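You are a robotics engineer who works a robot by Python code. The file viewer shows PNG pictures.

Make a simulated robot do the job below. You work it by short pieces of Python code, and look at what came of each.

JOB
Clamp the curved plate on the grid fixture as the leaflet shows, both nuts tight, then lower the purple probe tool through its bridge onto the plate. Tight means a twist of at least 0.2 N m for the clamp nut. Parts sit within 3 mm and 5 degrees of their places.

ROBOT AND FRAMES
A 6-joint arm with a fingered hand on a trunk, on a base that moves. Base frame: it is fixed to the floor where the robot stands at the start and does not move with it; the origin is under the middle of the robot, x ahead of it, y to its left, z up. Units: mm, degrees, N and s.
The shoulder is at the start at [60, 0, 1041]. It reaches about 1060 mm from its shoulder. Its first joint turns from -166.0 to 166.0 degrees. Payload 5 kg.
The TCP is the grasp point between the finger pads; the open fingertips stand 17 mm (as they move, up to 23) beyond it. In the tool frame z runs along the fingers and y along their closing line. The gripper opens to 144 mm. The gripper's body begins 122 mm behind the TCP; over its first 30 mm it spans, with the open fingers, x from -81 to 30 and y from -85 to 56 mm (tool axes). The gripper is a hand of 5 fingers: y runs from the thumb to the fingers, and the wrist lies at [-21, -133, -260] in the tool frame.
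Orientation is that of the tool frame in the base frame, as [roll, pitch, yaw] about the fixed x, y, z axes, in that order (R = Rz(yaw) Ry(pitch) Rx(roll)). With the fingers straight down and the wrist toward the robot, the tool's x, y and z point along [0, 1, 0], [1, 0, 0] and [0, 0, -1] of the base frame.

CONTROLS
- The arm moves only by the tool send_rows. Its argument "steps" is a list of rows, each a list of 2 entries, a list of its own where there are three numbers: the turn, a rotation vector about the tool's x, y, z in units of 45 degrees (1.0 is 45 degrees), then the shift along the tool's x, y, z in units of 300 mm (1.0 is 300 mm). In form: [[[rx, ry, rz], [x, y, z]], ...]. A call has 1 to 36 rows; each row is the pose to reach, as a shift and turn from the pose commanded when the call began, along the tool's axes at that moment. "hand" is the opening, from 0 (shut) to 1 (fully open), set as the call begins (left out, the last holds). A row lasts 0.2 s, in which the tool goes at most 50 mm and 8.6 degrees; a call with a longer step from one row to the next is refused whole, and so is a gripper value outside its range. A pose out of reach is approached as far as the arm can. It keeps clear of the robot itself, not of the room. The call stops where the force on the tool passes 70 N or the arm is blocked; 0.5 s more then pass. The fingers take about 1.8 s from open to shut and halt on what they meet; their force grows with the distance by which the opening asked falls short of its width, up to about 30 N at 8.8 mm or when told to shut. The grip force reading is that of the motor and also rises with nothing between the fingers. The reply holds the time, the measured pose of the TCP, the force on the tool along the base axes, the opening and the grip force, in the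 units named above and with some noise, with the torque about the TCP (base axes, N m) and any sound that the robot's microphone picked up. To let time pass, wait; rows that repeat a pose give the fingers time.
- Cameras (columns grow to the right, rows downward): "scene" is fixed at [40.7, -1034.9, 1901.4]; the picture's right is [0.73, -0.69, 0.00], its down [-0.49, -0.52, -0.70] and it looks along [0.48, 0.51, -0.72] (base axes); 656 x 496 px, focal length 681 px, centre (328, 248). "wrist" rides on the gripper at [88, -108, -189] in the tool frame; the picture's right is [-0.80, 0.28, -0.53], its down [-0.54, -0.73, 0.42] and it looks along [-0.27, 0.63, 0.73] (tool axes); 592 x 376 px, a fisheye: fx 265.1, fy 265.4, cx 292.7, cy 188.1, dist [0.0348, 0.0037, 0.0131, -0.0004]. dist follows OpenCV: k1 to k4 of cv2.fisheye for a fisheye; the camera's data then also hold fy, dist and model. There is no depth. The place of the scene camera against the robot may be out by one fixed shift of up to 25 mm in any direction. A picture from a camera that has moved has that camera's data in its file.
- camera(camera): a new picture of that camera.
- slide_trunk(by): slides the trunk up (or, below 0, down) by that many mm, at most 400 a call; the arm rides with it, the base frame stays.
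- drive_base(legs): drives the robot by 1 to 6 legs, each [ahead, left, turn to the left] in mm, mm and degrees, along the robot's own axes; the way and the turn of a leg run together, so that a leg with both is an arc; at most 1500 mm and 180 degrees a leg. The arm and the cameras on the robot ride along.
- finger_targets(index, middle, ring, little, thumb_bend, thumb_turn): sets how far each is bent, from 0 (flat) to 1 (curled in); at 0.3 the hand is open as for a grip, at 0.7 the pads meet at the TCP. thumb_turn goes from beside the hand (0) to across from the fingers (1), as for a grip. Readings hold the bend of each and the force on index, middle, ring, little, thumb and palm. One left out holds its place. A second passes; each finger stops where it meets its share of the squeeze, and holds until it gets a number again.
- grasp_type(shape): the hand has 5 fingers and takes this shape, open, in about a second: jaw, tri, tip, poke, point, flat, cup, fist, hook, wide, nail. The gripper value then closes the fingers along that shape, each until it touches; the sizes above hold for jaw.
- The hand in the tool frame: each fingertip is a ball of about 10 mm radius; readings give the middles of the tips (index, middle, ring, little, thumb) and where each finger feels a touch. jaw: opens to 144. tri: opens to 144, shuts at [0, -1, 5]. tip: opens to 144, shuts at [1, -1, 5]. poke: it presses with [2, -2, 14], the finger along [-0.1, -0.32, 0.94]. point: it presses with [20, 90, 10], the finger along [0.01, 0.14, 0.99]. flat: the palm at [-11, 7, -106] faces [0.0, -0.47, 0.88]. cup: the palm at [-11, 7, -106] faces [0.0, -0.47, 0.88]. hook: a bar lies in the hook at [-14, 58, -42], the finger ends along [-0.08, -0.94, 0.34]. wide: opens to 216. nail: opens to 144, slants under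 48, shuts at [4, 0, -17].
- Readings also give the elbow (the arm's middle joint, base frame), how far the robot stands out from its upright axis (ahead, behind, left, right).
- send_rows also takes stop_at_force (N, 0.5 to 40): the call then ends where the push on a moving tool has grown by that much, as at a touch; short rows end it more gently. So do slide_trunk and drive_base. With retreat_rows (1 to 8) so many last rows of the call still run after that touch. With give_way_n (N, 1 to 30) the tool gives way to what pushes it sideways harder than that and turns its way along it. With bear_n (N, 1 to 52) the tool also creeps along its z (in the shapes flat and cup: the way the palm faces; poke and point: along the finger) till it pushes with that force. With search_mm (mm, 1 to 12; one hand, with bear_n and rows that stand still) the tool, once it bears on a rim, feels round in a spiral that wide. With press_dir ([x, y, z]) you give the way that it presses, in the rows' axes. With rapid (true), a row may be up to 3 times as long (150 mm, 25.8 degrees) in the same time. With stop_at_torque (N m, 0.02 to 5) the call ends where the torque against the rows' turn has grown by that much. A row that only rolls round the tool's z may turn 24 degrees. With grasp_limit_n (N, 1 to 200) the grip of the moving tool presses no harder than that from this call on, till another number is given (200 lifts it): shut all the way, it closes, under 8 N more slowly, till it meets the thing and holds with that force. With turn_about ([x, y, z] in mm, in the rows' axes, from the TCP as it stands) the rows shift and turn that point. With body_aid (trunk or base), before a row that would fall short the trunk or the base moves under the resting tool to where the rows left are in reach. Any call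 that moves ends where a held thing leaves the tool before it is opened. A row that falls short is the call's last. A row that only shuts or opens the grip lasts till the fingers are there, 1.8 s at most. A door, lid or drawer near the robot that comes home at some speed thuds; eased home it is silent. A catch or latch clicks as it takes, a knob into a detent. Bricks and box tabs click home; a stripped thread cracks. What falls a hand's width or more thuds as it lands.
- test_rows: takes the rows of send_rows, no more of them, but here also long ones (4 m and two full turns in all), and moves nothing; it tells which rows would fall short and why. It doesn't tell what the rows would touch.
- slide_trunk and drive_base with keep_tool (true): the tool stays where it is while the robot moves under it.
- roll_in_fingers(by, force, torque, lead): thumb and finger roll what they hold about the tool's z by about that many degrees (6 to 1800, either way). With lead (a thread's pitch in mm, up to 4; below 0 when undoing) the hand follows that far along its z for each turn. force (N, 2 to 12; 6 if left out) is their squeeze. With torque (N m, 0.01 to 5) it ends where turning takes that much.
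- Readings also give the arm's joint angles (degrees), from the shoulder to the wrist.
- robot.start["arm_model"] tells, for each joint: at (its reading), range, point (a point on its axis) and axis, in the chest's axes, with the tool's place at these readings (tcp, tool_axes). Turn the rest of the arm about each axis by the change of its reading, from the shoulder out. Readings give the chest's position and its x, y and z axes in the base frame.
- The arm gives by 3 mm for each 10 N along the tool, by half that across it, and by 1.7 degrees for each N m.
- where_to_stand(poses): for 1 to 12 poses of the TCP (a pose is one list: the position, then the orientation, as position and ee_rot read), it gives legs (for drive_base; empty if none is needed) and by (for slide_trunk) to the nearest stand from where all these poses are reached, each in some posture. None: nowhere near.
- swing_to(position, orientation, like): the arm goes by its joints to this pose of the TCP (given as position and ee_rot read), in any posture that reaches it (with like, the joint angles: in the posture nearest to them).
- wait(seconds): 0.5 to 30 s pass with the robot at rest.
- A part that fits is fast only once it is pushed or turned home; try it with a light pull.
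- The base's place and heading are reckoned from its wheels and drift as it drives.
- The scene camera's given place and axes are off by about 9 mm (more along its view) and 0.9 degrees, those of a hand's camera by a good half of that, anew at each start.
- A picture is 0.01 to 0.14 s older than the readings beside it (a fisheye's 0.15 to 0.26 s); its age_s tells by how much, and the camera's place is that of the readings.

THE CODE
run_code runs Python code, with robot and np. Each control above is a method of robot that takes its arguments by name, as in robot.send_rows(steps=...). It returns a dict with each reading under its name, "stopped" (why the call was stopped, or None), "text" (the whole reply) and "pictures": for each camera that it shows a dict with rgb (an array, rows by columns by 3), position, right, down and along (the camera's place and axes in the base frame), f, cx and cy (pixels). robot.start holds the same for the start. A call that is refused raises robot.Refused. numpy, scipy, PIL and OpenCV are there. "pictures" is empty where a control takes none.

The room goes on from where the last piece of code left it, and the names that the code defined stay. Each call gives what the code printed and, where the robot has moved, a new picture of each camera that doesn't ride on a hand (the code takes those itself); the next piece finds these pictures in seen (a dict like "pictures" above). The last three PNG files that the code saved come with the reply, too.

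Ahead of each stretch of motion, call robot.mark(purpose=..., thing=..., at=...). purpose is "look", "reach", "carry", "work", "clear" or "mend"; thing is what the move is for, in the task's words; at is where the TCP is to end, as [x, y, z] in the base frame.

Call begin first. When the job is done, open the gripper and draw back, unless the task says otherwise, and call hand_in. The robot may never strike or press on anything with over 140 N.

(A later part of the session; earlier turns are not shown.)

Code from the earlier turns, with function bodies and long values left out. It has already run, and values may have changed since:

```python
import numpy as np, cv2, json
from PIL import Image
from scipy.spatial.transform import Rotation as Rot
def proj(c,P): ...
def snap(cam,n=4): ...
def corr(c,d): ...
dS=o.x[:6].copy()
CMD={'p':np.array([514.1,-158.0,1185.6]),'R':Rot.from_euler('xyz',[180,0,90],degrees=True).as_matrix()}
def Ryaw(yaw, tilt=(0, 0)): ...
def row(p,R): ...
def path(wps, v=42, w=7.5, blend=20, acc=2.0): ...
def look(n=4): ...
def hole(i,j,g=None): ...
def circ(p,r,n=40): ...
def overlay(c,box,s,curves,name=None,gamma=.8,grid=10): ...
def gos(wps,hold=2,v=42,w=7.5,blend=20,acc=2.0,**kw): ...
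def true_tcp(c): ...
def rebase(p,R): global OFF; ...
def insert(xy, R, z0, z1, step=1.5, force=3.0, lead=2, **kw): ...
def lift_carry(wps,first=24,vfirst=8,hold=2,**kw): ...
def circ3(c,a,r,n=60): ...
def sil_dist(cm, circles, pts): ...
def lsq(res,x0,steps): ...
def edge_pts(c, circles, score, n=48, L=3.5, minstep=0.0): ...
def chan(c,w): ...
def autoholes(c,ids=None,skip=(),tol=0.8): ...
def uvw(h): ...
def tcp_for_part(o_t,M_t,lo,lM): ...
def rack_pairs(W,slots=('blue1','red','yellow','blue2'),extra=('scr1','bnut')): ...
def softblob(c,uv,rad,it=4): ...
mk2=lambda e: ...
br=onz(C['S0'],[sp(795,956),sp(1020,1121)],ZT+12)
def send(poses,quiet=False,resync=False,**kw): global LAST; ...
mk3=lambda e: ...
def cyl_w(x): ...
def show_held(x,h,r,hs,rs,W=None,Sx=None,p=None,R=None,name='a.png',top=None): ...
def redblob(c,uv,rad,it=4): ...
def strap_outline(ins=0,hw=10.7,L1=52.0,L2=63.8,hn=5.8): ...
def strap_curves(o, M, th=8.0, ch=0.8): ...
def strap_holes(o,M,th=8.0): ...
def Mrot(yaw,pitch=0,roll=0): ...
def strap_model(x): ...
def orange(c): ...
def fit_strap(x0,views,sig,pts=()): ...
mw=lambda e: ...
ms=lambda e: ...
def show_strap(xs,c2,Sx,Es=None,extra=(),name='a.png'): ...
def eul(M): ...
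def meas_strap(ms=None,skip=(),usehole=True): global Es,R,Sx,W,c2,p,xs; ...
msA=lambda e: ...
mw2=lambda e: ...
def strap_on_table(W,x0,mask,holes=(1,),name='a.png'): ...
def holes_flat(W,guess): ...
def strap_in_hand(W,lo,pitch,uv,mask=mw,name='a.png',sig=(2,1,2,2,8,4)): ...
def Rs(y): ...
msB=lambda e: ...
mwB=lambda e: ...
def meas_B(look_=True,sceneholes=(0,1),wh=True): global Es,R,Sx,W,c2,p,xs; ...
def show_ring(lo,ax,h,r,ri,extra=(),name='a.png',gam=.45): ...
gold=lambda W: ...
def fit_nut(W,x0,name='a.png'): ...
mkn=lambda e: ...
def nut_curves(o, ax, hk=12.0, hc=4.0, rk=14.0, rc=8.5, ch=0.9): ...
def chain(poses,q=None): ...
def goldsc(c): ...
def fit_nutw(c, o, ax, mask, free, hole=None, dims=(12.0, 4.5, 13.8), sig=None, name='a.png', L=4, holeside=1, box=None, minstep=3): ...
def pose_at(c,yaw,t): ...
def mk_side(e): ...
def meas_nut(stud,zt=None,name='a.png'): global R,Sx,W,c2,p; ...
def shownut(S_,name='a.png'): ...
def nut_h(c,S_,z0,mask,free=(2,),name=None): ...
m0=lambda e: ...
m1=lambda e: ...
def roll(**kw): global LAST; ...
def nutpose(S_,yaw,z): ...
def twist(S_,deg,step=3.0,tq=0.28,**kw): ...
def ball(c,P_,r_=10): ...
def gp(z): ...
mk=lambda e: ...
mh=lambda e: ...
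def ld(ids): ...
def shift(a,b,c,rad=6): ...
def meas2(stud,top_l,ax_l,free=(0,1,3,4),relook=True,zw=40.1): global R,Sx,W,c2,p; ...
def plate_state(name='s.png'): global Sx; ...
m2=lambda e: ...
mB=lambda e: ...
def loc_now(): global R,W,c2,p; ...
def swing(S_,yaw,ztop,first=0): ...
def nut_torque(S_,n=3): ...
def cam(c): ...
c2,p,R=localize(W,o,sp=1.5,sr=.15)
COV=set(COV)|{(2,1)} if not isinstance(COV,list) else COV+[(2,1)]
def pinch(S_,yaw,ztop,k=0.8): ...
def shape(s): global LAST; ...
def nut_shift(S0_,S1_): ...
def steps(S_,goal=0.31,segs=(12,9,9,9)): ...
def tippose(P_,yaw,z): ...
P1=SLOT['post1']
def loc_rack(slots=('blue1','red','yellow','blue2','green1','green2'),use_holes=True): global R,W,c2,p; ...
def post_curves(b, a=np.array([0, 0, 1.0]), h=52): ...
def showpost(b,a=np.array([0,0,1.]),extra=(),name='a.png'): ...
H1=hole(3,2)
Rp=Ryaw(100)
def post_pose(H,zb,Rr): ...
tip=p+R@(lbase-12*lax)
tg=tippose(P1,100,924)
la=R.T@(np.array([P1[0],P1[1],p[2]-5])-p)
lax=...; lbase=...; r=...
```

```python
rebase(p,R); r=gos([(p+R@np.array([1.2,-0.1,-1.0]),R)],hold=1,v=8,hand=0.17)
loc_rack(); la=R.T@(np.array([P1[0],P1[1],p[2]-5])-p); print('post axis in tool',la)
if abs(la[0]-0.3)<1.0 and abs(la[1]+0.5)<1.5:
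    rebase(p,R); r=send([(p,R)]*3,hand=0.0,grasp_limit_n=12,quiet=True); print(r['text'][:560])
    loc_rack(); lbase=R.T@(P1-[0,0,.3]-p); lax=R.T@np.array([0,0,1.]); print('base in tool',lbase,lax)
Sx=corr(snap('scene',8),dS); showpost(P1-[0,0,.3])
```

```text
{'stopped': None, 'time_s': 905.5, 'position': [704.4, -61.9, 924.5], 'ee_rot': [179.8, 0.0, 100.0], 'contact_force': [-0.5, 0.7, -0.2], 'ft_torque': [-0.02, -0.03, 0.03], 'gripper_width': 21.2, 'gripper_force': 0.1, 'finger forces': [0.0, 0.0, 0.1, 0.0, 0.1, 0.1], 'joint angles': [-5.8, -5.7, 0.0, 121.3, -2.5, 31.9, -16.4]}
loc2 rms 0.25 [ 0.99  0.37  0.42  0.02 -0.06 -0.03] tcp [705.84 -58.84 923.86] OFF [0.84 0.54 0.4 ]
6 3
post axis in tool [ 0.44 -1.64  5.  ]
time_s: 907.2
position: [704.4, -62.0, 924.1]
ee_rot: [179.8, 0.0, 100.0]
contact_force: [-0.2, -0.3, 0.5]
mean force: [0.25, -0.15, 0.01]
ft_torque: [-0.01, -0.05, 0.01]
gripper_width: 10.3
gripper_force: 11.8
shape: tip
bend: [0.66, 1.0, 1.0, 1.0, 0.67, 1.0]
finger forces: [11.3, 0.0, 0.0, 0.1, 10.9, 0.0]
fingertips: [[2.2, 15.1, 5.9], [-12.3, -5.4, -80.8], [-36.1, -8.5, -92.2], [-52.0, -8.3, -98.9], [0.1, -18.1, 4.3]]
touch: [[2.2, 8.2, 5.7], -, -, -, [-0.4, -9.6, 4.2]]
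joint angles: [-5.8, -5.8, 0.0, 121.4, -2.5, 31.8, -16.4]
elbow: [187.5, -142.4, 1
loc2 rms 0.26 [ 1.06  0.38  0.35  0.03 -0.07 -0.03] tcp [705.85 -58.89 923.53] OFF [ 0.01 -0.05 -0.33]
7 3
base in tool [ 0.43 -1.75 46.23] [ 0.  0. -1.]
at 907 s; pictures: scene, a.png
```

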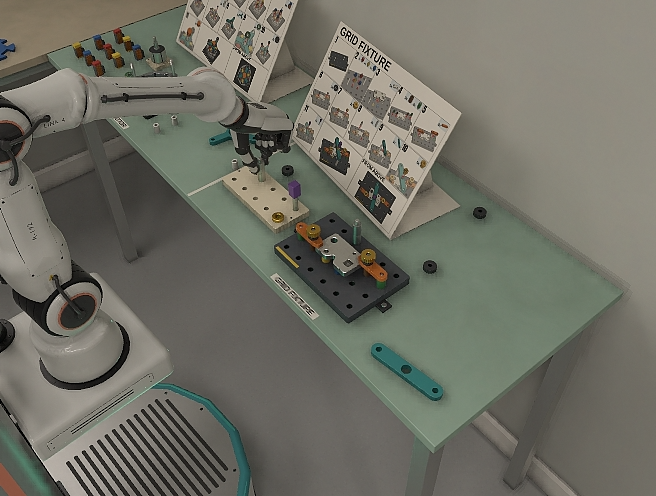

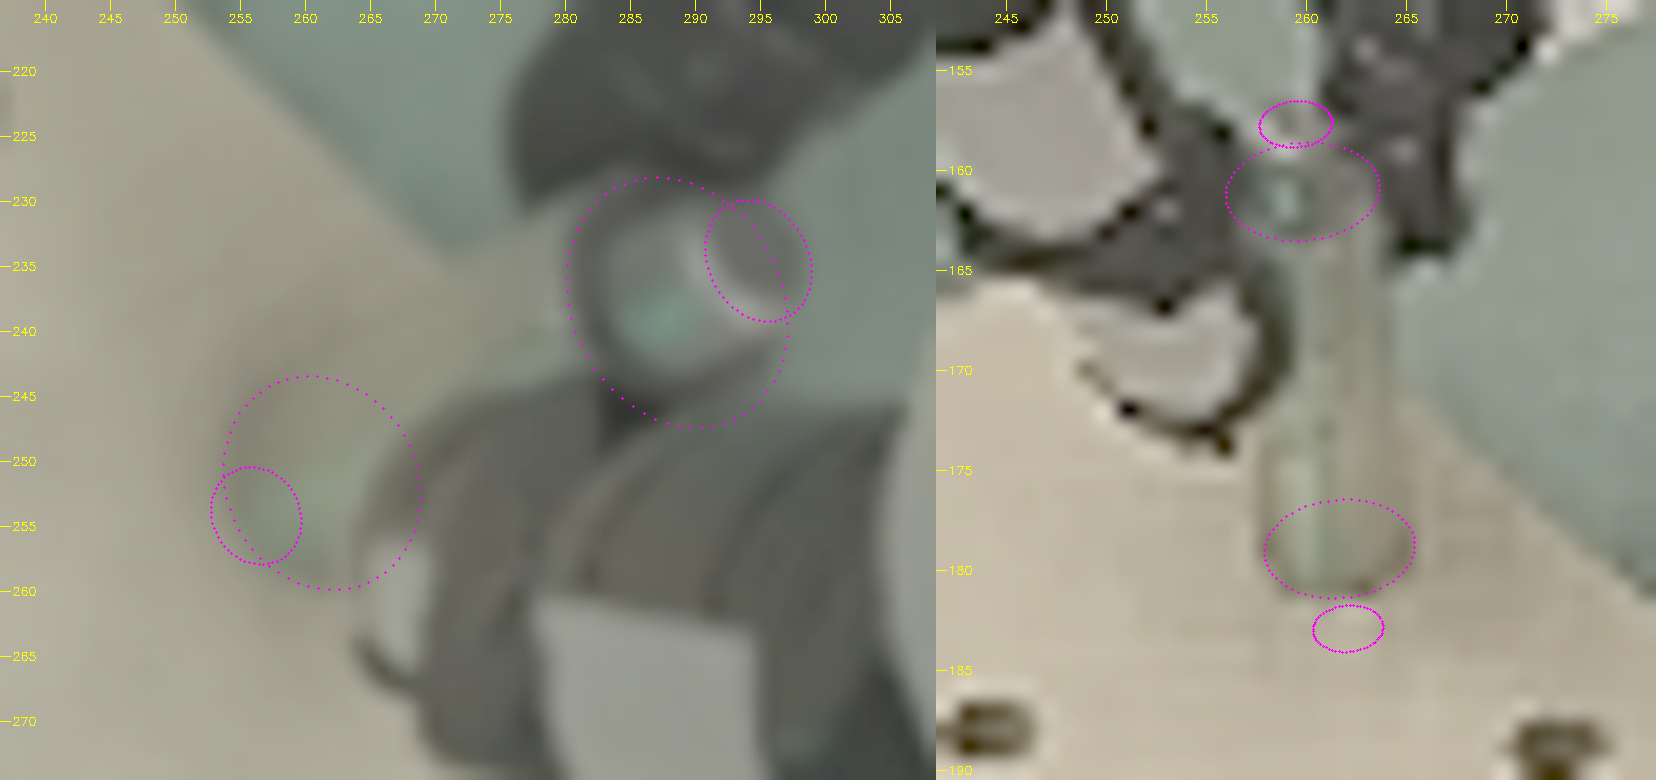

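```python
rebase(p,R); H2=hole(0,3); tg=post_pose(H2,900.5,Rp)
wps=[(p+[-4,0,96],Rp),(np.array([622,-290,1016.]),Rp),(tg[0]+[0,0,45],Rp),tg]
ps=path(wps,blend=25); t=robot.test_rows(steps=[row(*q) for q in ps]); print(t['text'][:300]); print(chain(wps))
if t['text'].startswith('every row'):
    robot.mark(purpose='carry',thing='second steel post',at=[float(v) for v in tg[0]-[0,0,20]])
    r=lift_carry(wps,first=21,vfirst=7)
    loc_now(); Sx=corr(snap('scene',8),dS); print('base',p+R@lbase,H2)
    showpost(p+R@lbase,R@lax,[circ(H2,5)])
```

```text
every row is in reach
fingertips at the last pose, as now bent (base frame): [[611.0, -377.0, 943.0], [594.0, -394.0, 1030.0], [595.0, -419.0, 1041.0], [597.0, -434.0, 1048.0], [579.0, -385.0, 945.0]]
[(array([ -6., -10., 112.,  -9.,  48., -18.]), np.float64(0.0)), (array([ 32., -14., 116.,  14.,  62., -71.]), np.float64(0.0)), (array([ 44.,  -7., 113.,  18.,  66., -88.]), np.float64(0.0)), (array([ 44.,  -6., 118.,  23.,  60., -91.]), np.float64(0.0))]
{'stopped': None, 'time_s': 911.2, 'position': [598.2, -381.1, 948.3], 'ee_rot': [-179.8, 0.1, 99.8], 'contact_force': [-0.3, -0.5, -1.1], 'ft_torque': [0.0, 0.01, 0.01], 'gripper_width': 10.3, 'gripper_force': 11.9, 'finger forces': [11.3, 0.1, 0.0, 0.1, 11.3, 0.1], 'joint angles': [44.6, -6.0, 0.0, 117.9, 22.4, 60.1, -90.8]}
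tips [2.2, 16.1, 6.3] [2.0, -17.8, 3.5] [[1.3, 9.3, 5.2], None, None, None, [2.4, -8.8, 4.6]]
loc n 7 rms 0.22 corr [-0.49  0.99 -0.33 -0.03 -0.    0.06] tcp [ 597.95 -378.32  947.96] OFF [-1.52  1.17  1.24] rot [ 0.15 -0.18  0.1 ]
base [ 596.06 -378.36  901.74] [ 597.67 -379.36  880.4 ]
at 911 s; pictures: scene, a.png
```

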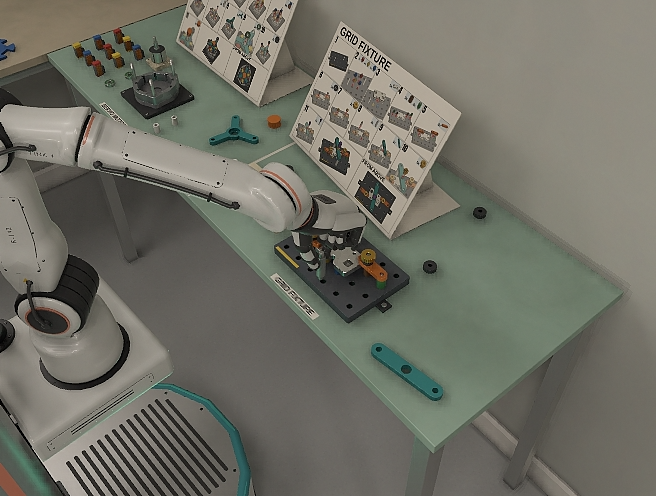

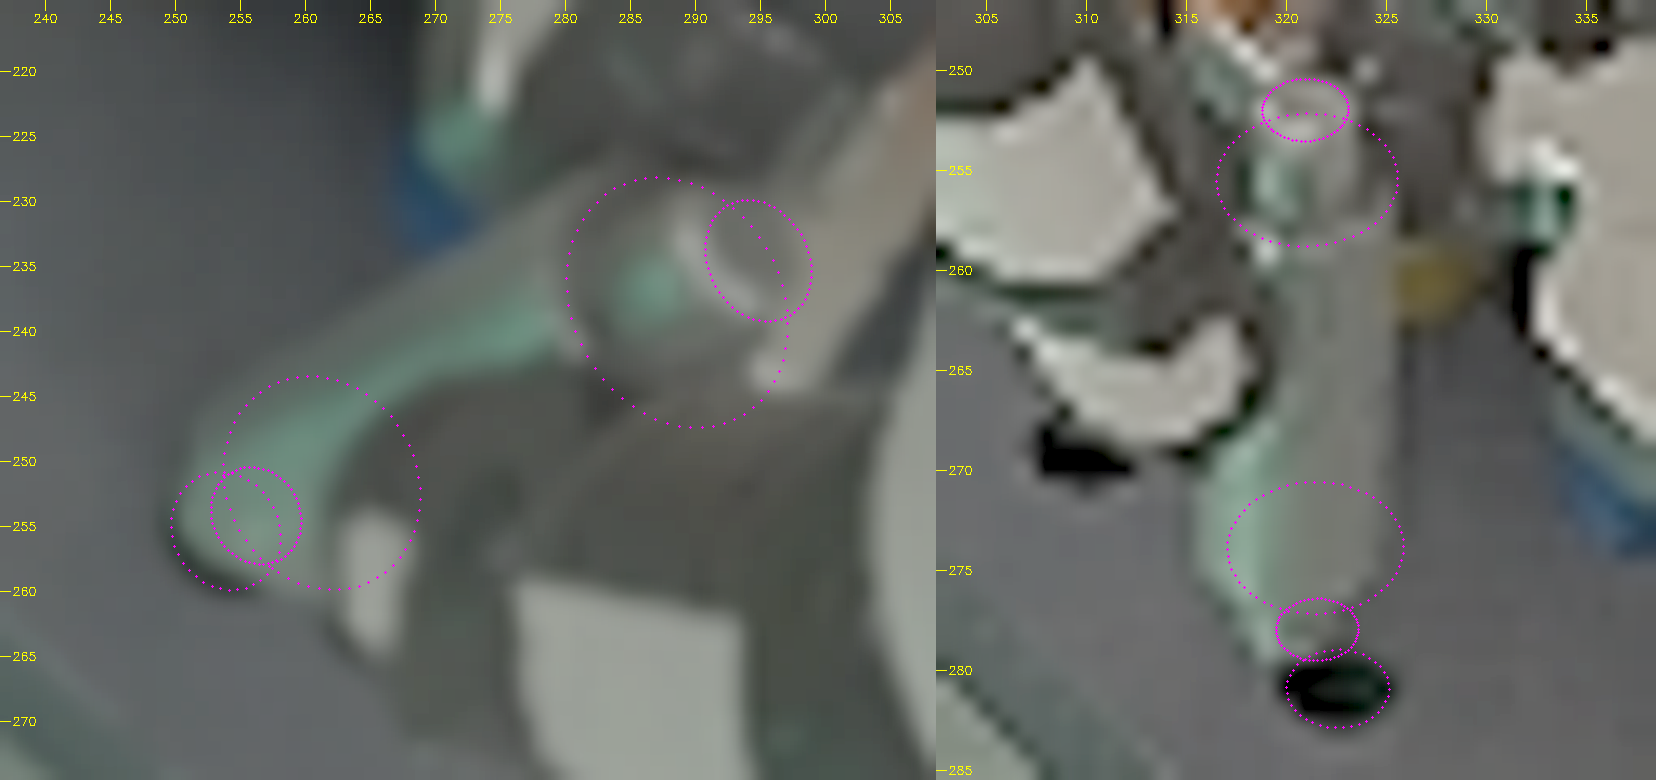

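```python
from scipy.ndimage import gaussian_filter
def fit_post(c,S_,mw,ms,x0=(0.9,-1,0,0),rb=8.7,name='a.png',top_uv=None):
    # x: pinch point (tool x,y), tilt toward tool x, y (deg)
    def model(x):
        d=np.array([np.tan(np.radians(x[2])),np.tan(np.radians(x[3])),1]); d/=np.linalg.norm(d)
        return np.array([x[0],x[1],5.])+d*(lbase[2]-5),d
    def body(x):
        b,d=model(x); B=p+R@b; a=-R@d; return [circ3(B+.6*a,a,rb),circ3(B+52*a,a,rb)],B,a
    x=np.array(x0,float); sw=gaussian_filter(c['rgb'][...,1].astype(float),.5); ss=gaussian_filter(S_['rgb'][...,1].astype(float),.4)
    for it in range(3):
        cs,B,a=body(x); Ew,_=edge_pts(c,cs,sw,n=90,L=3 if it else 4,minstep=2.5); Es,_=edge_pts(S_,cs,ss,n=70,L=1.8,minstep=4)
        Ew=Ew[[mw(e) for e in Ew]]; Es=Es[[ms(e) for e in Es]]
        def res(y):
            cs,B,a=body(y); d=np.r_[sil_dist(c,cs,Ew)/.4,sil_dist(S_,cs,Es)/.25]; out=[d/(1+(d/2)**2)**.25,(y-x0)/[1,.7,8,8]]
            if top_uv is not None: out.append((proj(c,B+61.5*a)[0]-top_uv)/.3)
            return np.concatenate(out)
        x,f=lsq(res,x,[.15,.15,.4,.4])
    cs,B,a=body(x); b,d=model(x); print('post',x,'n',len(Ew),len(Es),'base tool',b,'axis world',a,'tip',B-12*a)
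    cs=post_curves(B,a); u=proj(c,B+25*a)[0].astype(int); bx=(u[0]-36,u[1]-30,u[0]+36,u[1]+30)
    A=overlay(c,bx,13,cs,None,.6,5)
    for e in Ew: cv2.circle(A,(int((e[0]-bx[0]+.5)*13),int((e[1]-bx[1]+.5)*13)),3,(0,255,255),1)
    u=proj(S_,B+22*a)[0].astype(int); bx=(u[0]-18,u[1]-19,u[0]+18,u[1]+20); Bm=overlay(S_,bx,20,cs,None,.6,5)
    for e in Es: cv2.circle(Bm,(int((e[0]-bx[0]+.5)*20),int((e[1]-bx[1]+.5)*20)),3,(0,255,255),1)
    Image.fromarray(np.hstack([A,Bm])).save(name); return x,b,-d
mw=lambda e:(e[0]<267 and e[1]<249) or (256.5<e[0]<261 and e[1]>258)
ms=lambda e:(e[0]>323 and 264<e[1]<275) or (e[0]<318 and 271<e[1]<276)
xp,lb2,la2=fit_post(c2,Sx,mw,ms,x0=(1.2,-0.6,2,-2),top_uv=np.array([294.2,233.6]))
```

```text
post [ 1.67 -1.48  1.29 -1.96] n 12 18 base tool [ 2.59 -2.9  46.19] axis world [ 0.04 -0.01  1.  ] tip [ 594.08 -376.27  889.78]
at 911 s; pictures: a.png
```

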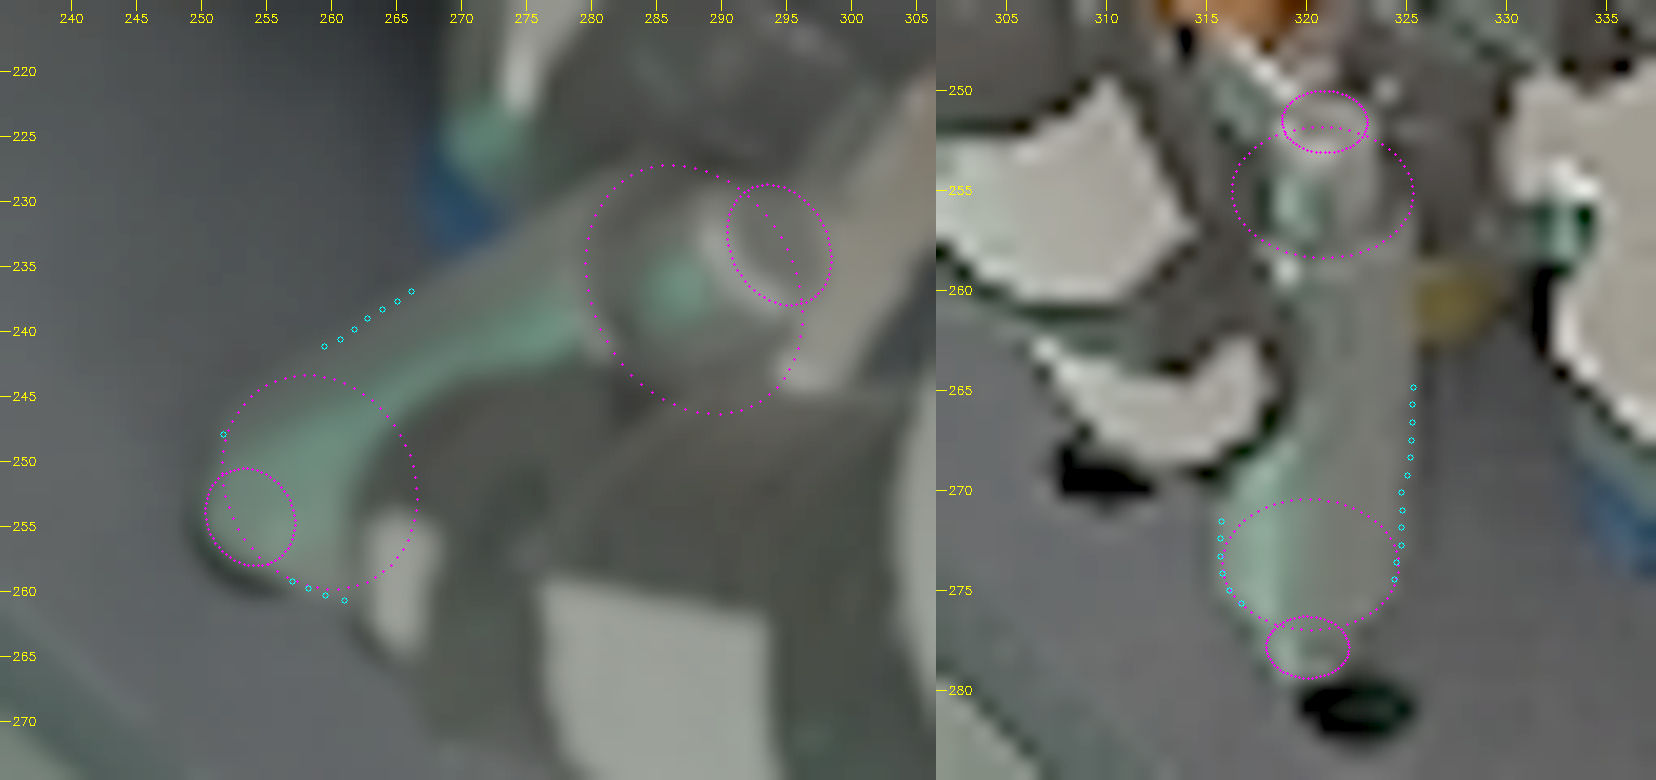

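```python
rebase(p,R); lbase=lb2.copy(); lax=la2.copy()
def upright(R_,l):
    a=R_@l; v=np.cross(a,[0,0,1]); return Rot.from_rotvec(v/np.linalg.norm(v)*np.arcsin(np.linalg.norm(v))).as_matrix()@R_
Ru=upright(R,lax); tg=post_pose(H2,895.6,Ru)
r=gos([tg],hold=2,v=8)
loc_now(); Sx=corr(snap('scene',8),dS); print('tip',p+R@(lbase-12*lax),H2,'axis',R@lax)
showpost(p+R@lbase,R@lax,[circ(H2,5)])
```

```text
{'stopped': None, 'time_s': 912.6, 'position': [597.9, -385.6, 942.2], 'ee_rot': [178.4, 1.1, 100.0], 'contact_force': [-0.2, -0.4, -1.4], 'ft_torque': [0.01, 0.02, 0.02], 'gripper_width': 10.7, 'gripper_force': 12.2, 'finger forces': [12.0, 0.0, 0.1, 0.0, 11.9, 0.0], 'joint angles': [45.5, -6.3, 0.0, 119.7, 26.1, 58.0, -94.1]}
loc n 6 rms 0.05 corr [-1.14 -0.32 -1.05  0.    0.02  0.07] tcp [ 598.34 -381.65  942.98] OFF [-0.88 -0.98  1.07] rot [0.22 0.17 0.03]
tip [ 596.54 -380.21  884.68] [ 597.67 -379.36  880.4 ] axis [ 0. -0.  1.]
at 913 s; pictures: scene, a.png
```

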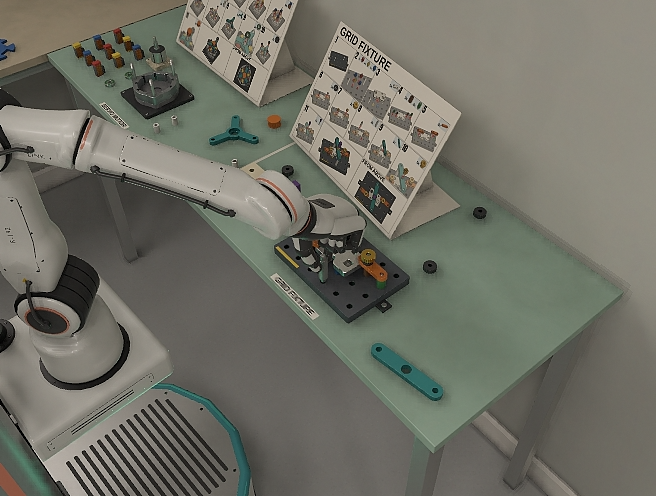

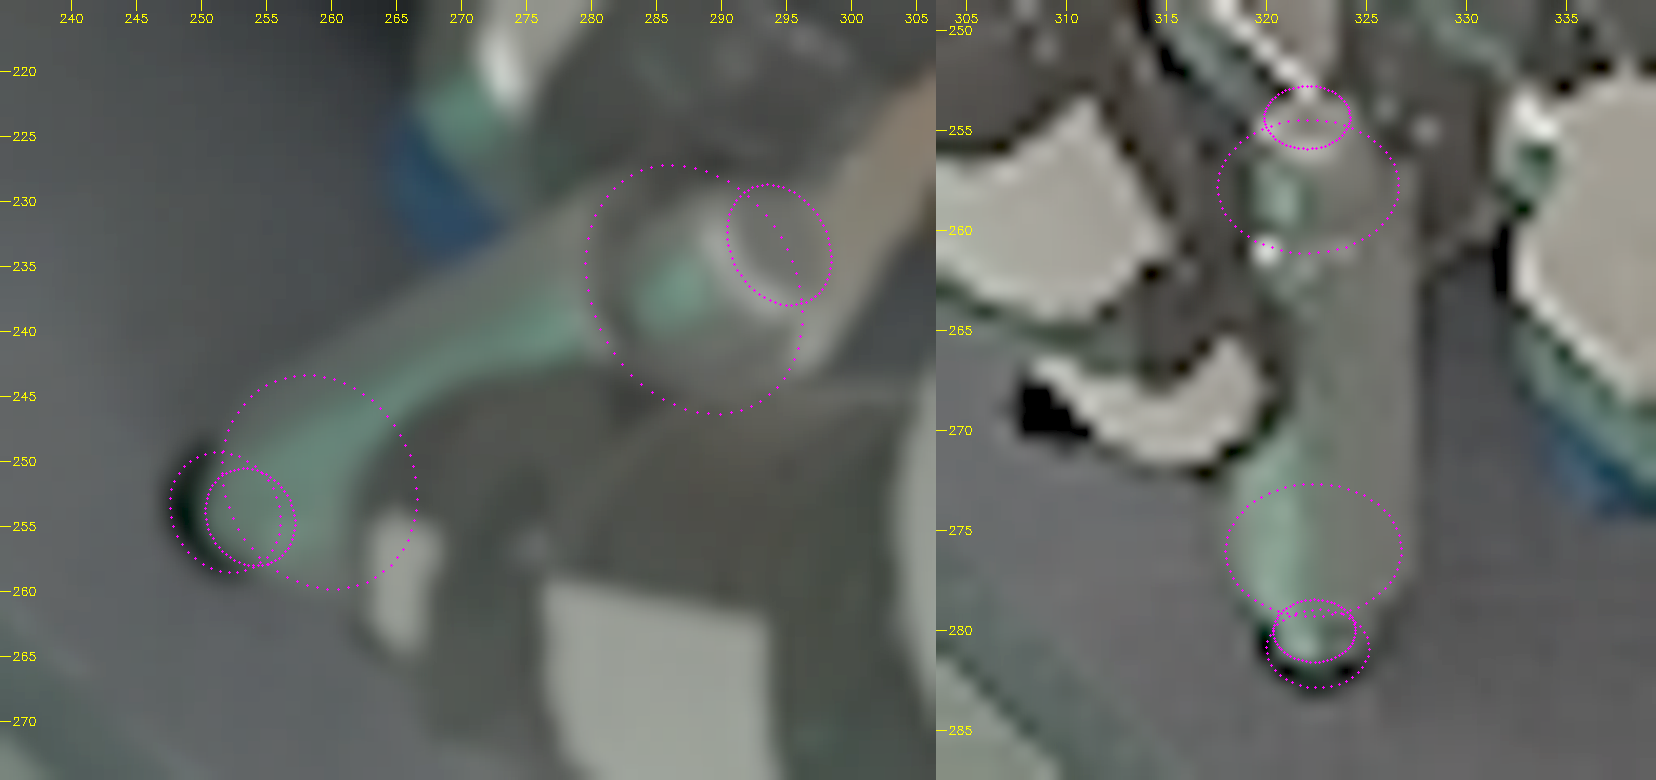

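```python
rebase(p,R); tip=p+R@(lbase-12*lax)
r=gos([(p+np.r_[(H2-tip)[:2]*0.75,-2.0],R)],hold=2,v=8)
loc_now(); tip=p+R@(lbase-12*lax); print('tip',tip,H2)
if np.linalg.norm((tip-H2)[:2])<0.85:
    rebase(p,R); r=insert(p[:2]+(H2-tip)[:2]*0.5,R,p[2]-1,p[2]-18,step=1.2,force=4,lead=1); print(r['stopped'])
    loc_now(); print('base',p+R@lbase,H2)
Sx=corr(snap('scene',8),dS); showpost(p+R@lbase,R@lax,[circ(H2,5)])
```

```text
{'stopped': None, 'time_s': 913.7, 'position': [599.0, -384.3, 940.4], 'ee_rot': [178.4, 1.1, 100.0], 'contact_force': [1.0, 0.5, -1.3], 'ft_torque': [0.04, -0.02, 0.03], 'gripper_width': 10.0, 'gripper_force': 12.2, 'finger forces': [11.4, 0.1, 0.0, 0.0, 11.5, 0.0], 'joint angles': [45.4, -6.3, 0.0, 119.9, 26.3, 57.8, -94.2]}
loc n 6 rms 0.05 corr [-0.99  1.34 -0.36 -0.01  0.06  0.11] tcp [ 598.45 -381.42  940.63] OFF [-0.74 -0.41 -0.35] rot [ 0.02 -0.   -0.04]
tip [ 596.63 -380.    882.33] [ 597.67 -379.36  880.4 ]
at 914 s; pictures: scene, a.png
```

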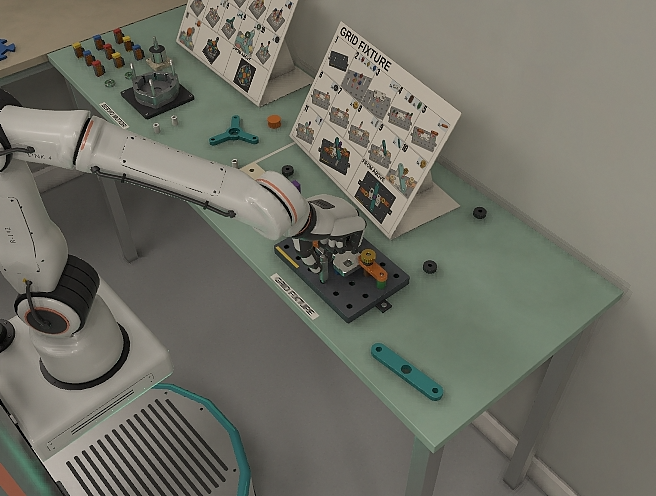

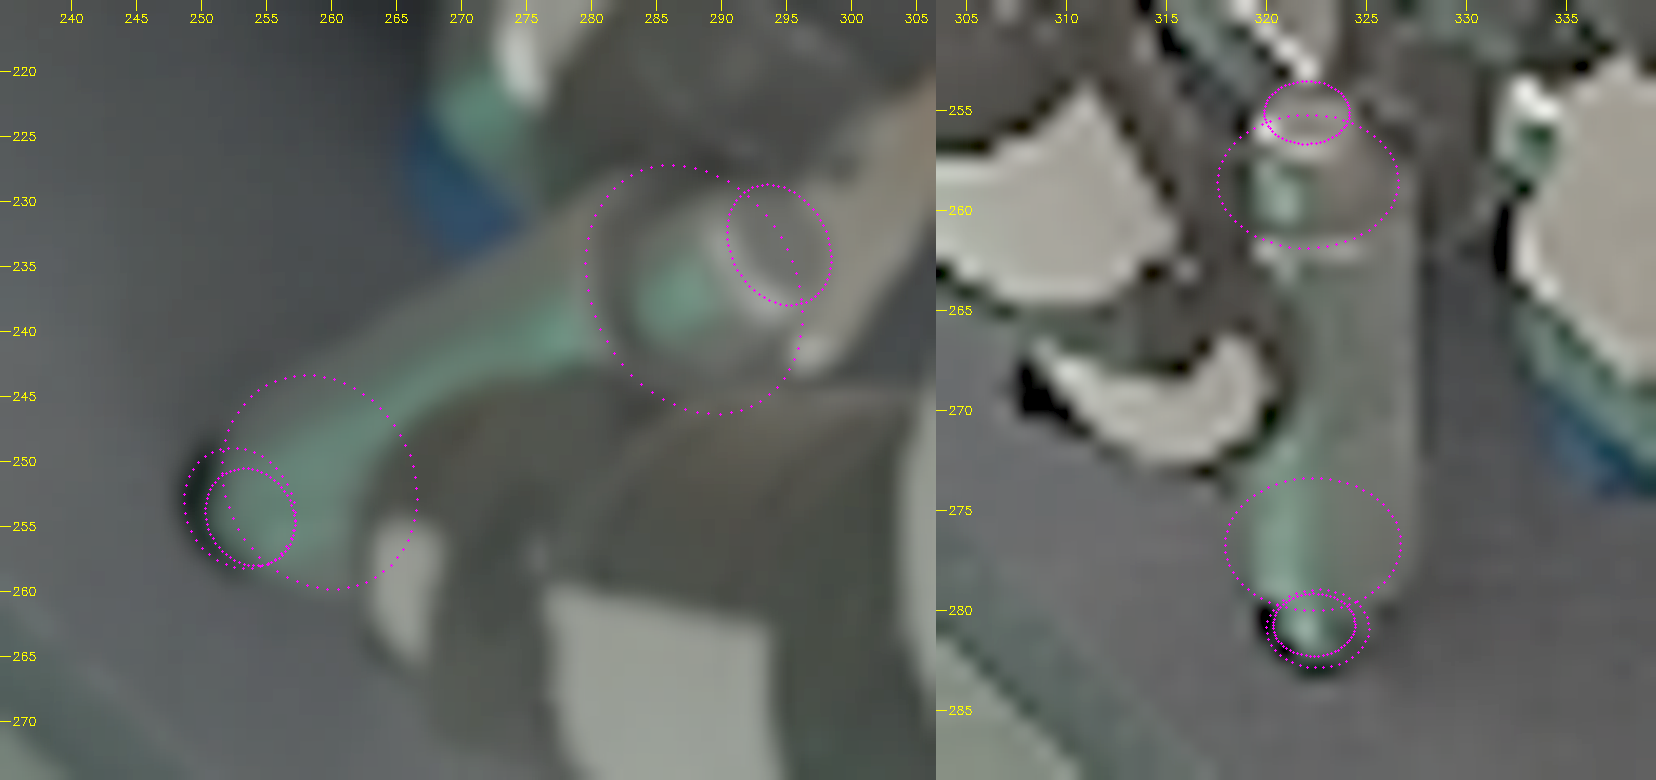

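```python
mw=lambda e:(e[0]<268 and e[1]<248) or (256.5<e[0]<261 and e[1]>258)
ms=lambda e:(e[0]>324 and 265<e[1]<278) or (e[0]<320 and 274<e[1]<278.5)
xp,lbase,lax=fit_post(c2,Sx,mw,ms,x0=tuple(xp),top_uv=np.array([294.3,234.3]),name='b.png')
rebase(p,R); tip=p+R@(lbase-12*lax)
r=gos([(p+np.r_[(H2-tip)[:2]*1.0,0],R)],hold=2,v=8)
loc_now(); tip=p+R@(lbase-12*lax); print('tip',tip,H2)
Sx=corr(snap('scene',8),dS); showpost(p+R@lbase,R@lax,[circ(H2,5)])
```

```text
post [ 1.08 -1.46  0.15  0.1 ] n 15 20 base tool [ 1.18 -1.39 46.19] axis world [-0.03  0.01  1.  ] tip [ 598.82 -381.29  882.41]
{'stopped': None, 'time_s': 914.5, 'position': [598.3, -381.0, 941.4], 'ee_rot': [178.4, 1.1, 99.9], 'contact_force': [0.5, -0.6, -1.2], 'ft_torque': [0.01, -0.02, 0.0], 'gripper_width': 10.0, 'gripper_force': 11.8, 'finger forces': [11.6, 0.0, 0.1, 0.0, 11.5, 0.1], 'joint angles': [45.3, -6.6, 0.0, 120.2, 26.3, 57.7, -94.0]}
loc n 6 rms 0.06 corr [-1.07  1.53 -0.5  -0.12  0.1   0.01] tcp [ 598.05 -379.29  940.89] OFF [0.74 0.21 0.26] rot [-0.01 -0.05  0.03]
tip [ 598.43 -379.2   882.68] [ 597.67 -379.36  880.4 ]
at 915 s; pictures: scene, b.png, a.png
```

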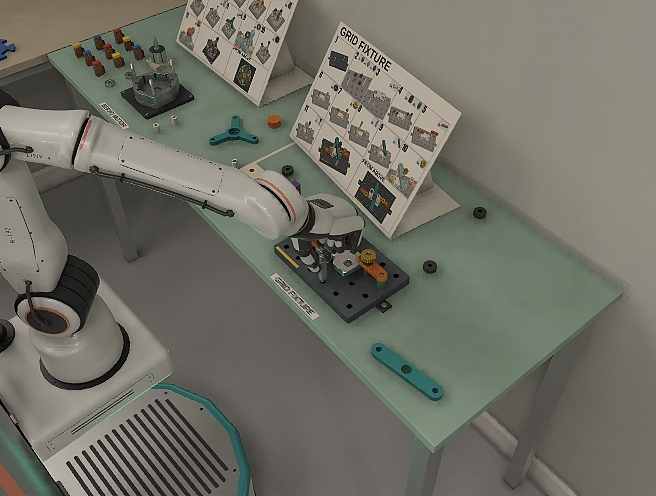

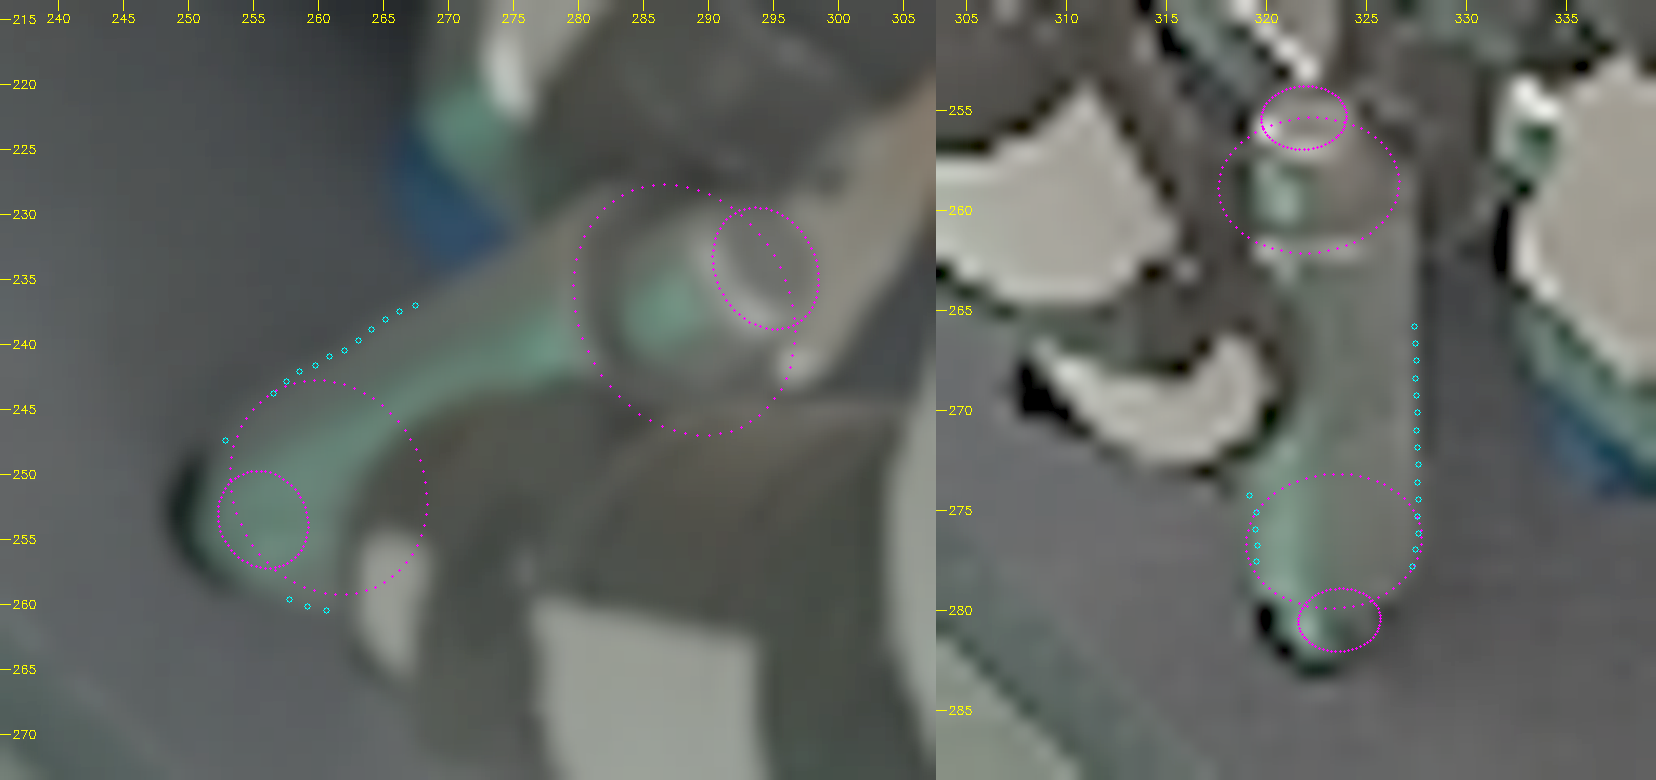

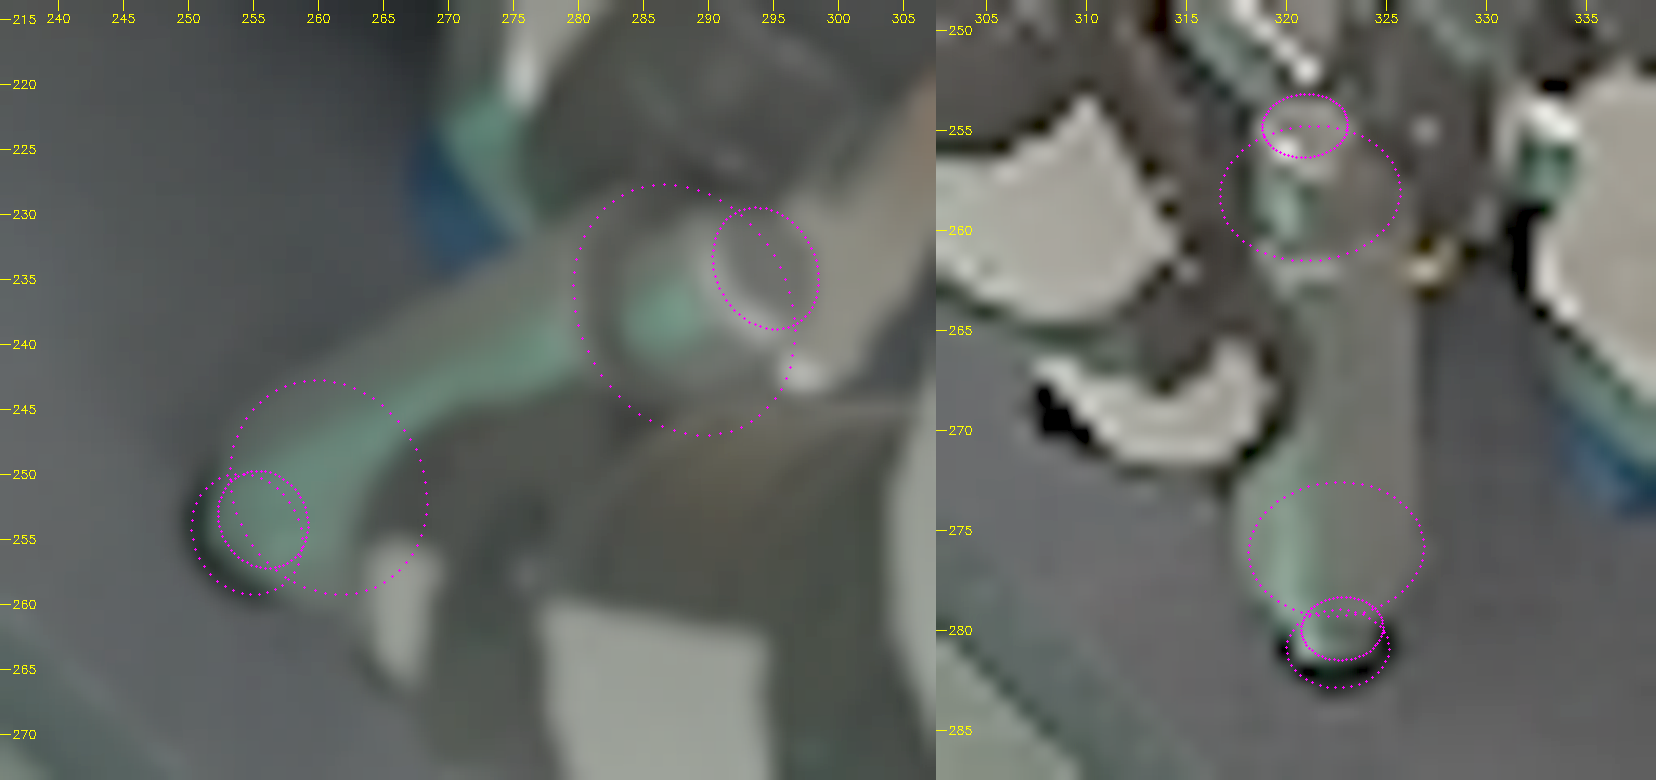

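```python
rebase(p,R); r=insert(p[:2],R,p[2]-1,p[2]-18,step=1.2,force=4,lead=1); print(r['stopped'])
loc_now(); print('base',p+R@lbase,H2)
Sx=corr(snap('scene',8),dS); showpost(H2,np.array([0,0,1.]))
```

```text
{'stopped': "stopped in row 15: the force on the tool changed by as much as was asked; the commanded pose now lies on the row's line, as far along as the tool got", 'time_s': 917.9, 'position': [597.1, -383.3, 928.7], 'ee_rot': [178.4, 1.1, 99.9], 'contact_force': [-0.2, 0.1, 0.6], 'ft_torque': [-0.01, 0.0, 0.01], 'gripper_width': 9.9, 'gripper_force': 12.2, 'finger forces': [12.1, 0.1, 0.0, 0.1, 11.6, 0.0], 'joint angles': [45.3, -5.9, 0.0, 121.4, 27.9, 56.0, -95.3]}
tips [1.0, 14.9, 6.0] [-0.5, -18.3, 4.8] [[1.3, 8.3, 6.5], None, None, None, [-0.2, -9.5, 4.6]]
stopped in row 15: the force on the tool changed by as much as was asked; the commanded pose now lies on the row's line, as far along as the tool got
loc n 6 rms 0.03 corr [-0.78  1.52 -1.09 -0.12  0.04  0.14] tcp [ 597.2  -379.45  927.95] OFF [-0.85 -0.16 -0.57] rot [0.02 0.13 0.04]
base [ 597.13 -379.12  881.72] [ 597.67 -379.36  880.4 ]
at 918 s; pictures: scene, a.png
```

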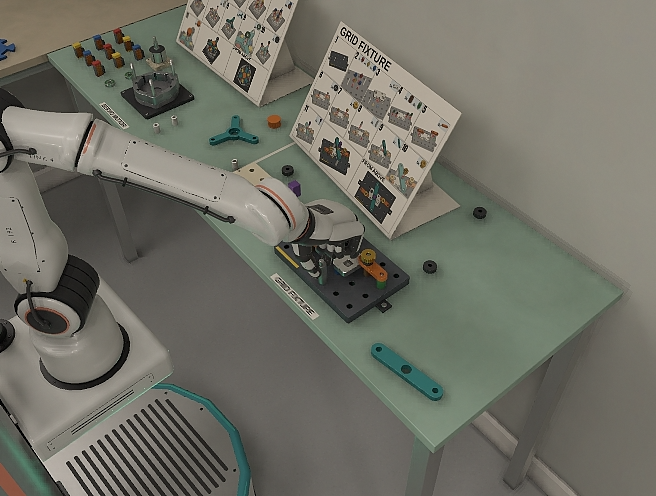

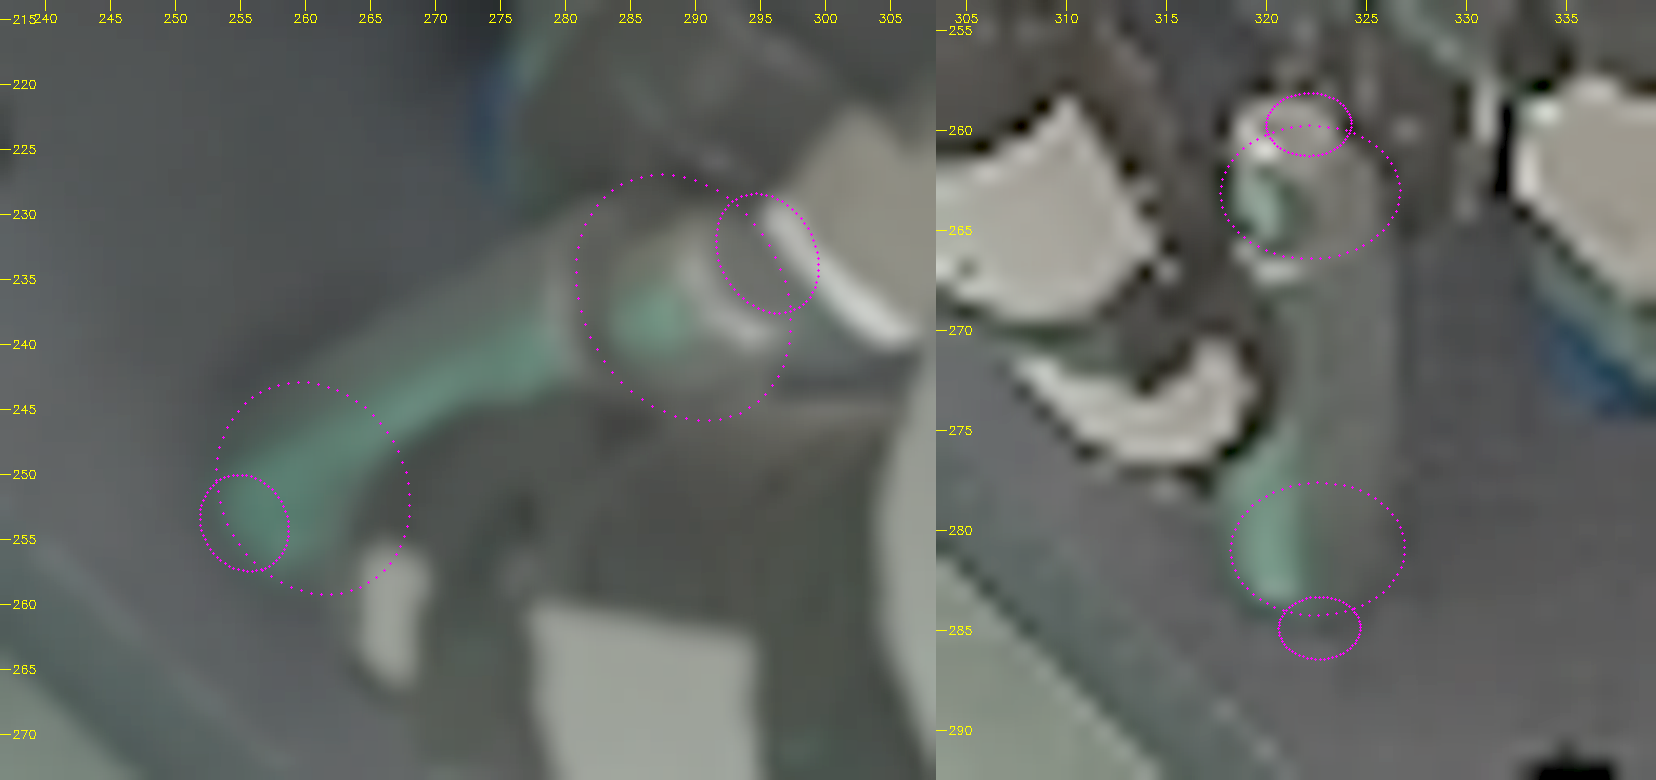

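```python
rebase(p,R)
r=send([(p,R)]*3,bear_n=6,resync=True,quiet=True); print(r['position'],r['contact_force'],r['touch'])
robot.mark(purpose='clear',thing='second steel post',at=[598.,-379.,985.])
r=send([(CMD['p'].copy(),CMD['R'])]*3,hand=0.21,quiet=True); print(r['position'],r['finger forces'],r['contact_force'])
loc_now(); rebase(p,R); Sx=corr(snap('scene',8),dS); showpost(H2,np.array([0,0,1.]),name='b.png')
bc=br.mean(0); byaw=np.degrees(np.arctan2(*(br[0]-br[1])[1::-1])); print(bc,byaw)
robot.mark(purpose='reach',thing='teal bridge',at=[float(bc[0]),float(bc[1]),856.])
Rbr=Ryaw(byaw)
r=gos([(p+[0,0,56],Ryaw(100)),(np.array([585,-500,985.]),Rbr),(np.array([bc[0],bc[1]-3,950.]),Rbr)],hold=0,v=38,blend=22)
shape('nail')
r=gos([(np.array([bc[0]+2,bc[1]-3,900.]),Rbr)],hold=4,v=16,hand=0.30); print(r['fingertips'])
W=look(8); o=autoholes(W,skip=COV); print(list(o)); c1=cam(W); p,R=true_tcp(c1); print(p)
Image.fromarray(W['rgb']).resize((1184,752),Image.LANCZOS).save('w.png')
Sx=corr(snap('scene',8),dS)
u=proj(Sx,np.array([659,-364,915.]))[0].astype(int)
Image.fromarray(overlay(Sx,(u[0]-55,u[1]-45,u[0]+55,u[1]+45),10,post_curves(H1)[:3]+post_curves(H2)[:3],None,.6,10)).save('s.png')
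```

```text
[598.0, -382.4, 927.3] [-0.1, 0.5, 5.4] [[1.0, 8.1, 6.0], None, None, None, [-0.1, -9.8, 4.9]]
[597.9, -382.2, 927.4] [0.0, 0.0, 0.0, 0.0, 0.0, 0.0] [0.7, -0.3, 0.3]
loc n 5 rms 0.04 corr [-0.81  1.73 -0.76 -0.19 -0.01  0.11] tcp [ 597.96 -379.93  927.66] OFF [-0.04  2.47  0.36] rot [ 0.12 -0.12  0.03]
[ 570.16 -625.4   875.3 ] 94.18713558328069
{'stopped': None, 'time_s': 925.0, 'position': [570.4, -631.5, 946.5], 'ee_rot': [179.9, -0.1, 94.4], 'contact_force': [0.3, 0.5, -1.0], 'ft_torque': [-0.04, 0.04, 0.01], 'gripper_width': 29.6, 'gripper_force': 0.0, 'finger forces': [0.0, 0.1, 0.0, 0.0, 0.1, 0.1], 'joint angles': [64.1, 22.0, 0.0, 84.1, 17.3, 75.9, -104.0]}
[570.4, -631.5, 946.4] [[0.6, 75.2, 5.9], [-12.3, -4.9, -66.6], [-35.6, -9.6, -78.4], [-52.5, -12.5, -87.1], [-0.5, -81.8, 2.7]] 134.8
{'stopped': None, 'time_s': 928.1, 'position': [572.6, -630.4, 897.5], 'ee_rot': [179.9, -0.1, 94.4], 'contact_force': [0.3, 0.5, -0.1], 'ft_torque': [0.01, 0.01, -0.01], 'gripper_width': 42.0, 'gripper_force': 0.1, 'finger forces': [0.1, 0.0, 0.0, 0.0, 0.0, 0.0], 'joint angles': [63.9, 24.0, 0.0, 88.4, 21.4, 69.8, -106.3]}
[[2.1, 32.0, -15.9], [-12.3, -4.9, -66.6], [-35.7, -10.5, -79.1], [-52.2, -11.6, -87.5], [2.1, -33.5, -17.2]]
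[(0, 0), (0, 1), (0, 2), (0, 4), (0, 5), (1, 4), (1, 5), (3, 5)]
[ 572.64 -627.13  896.24]
at 928 s; pictures: scene, b.png, w.png, s.png
```

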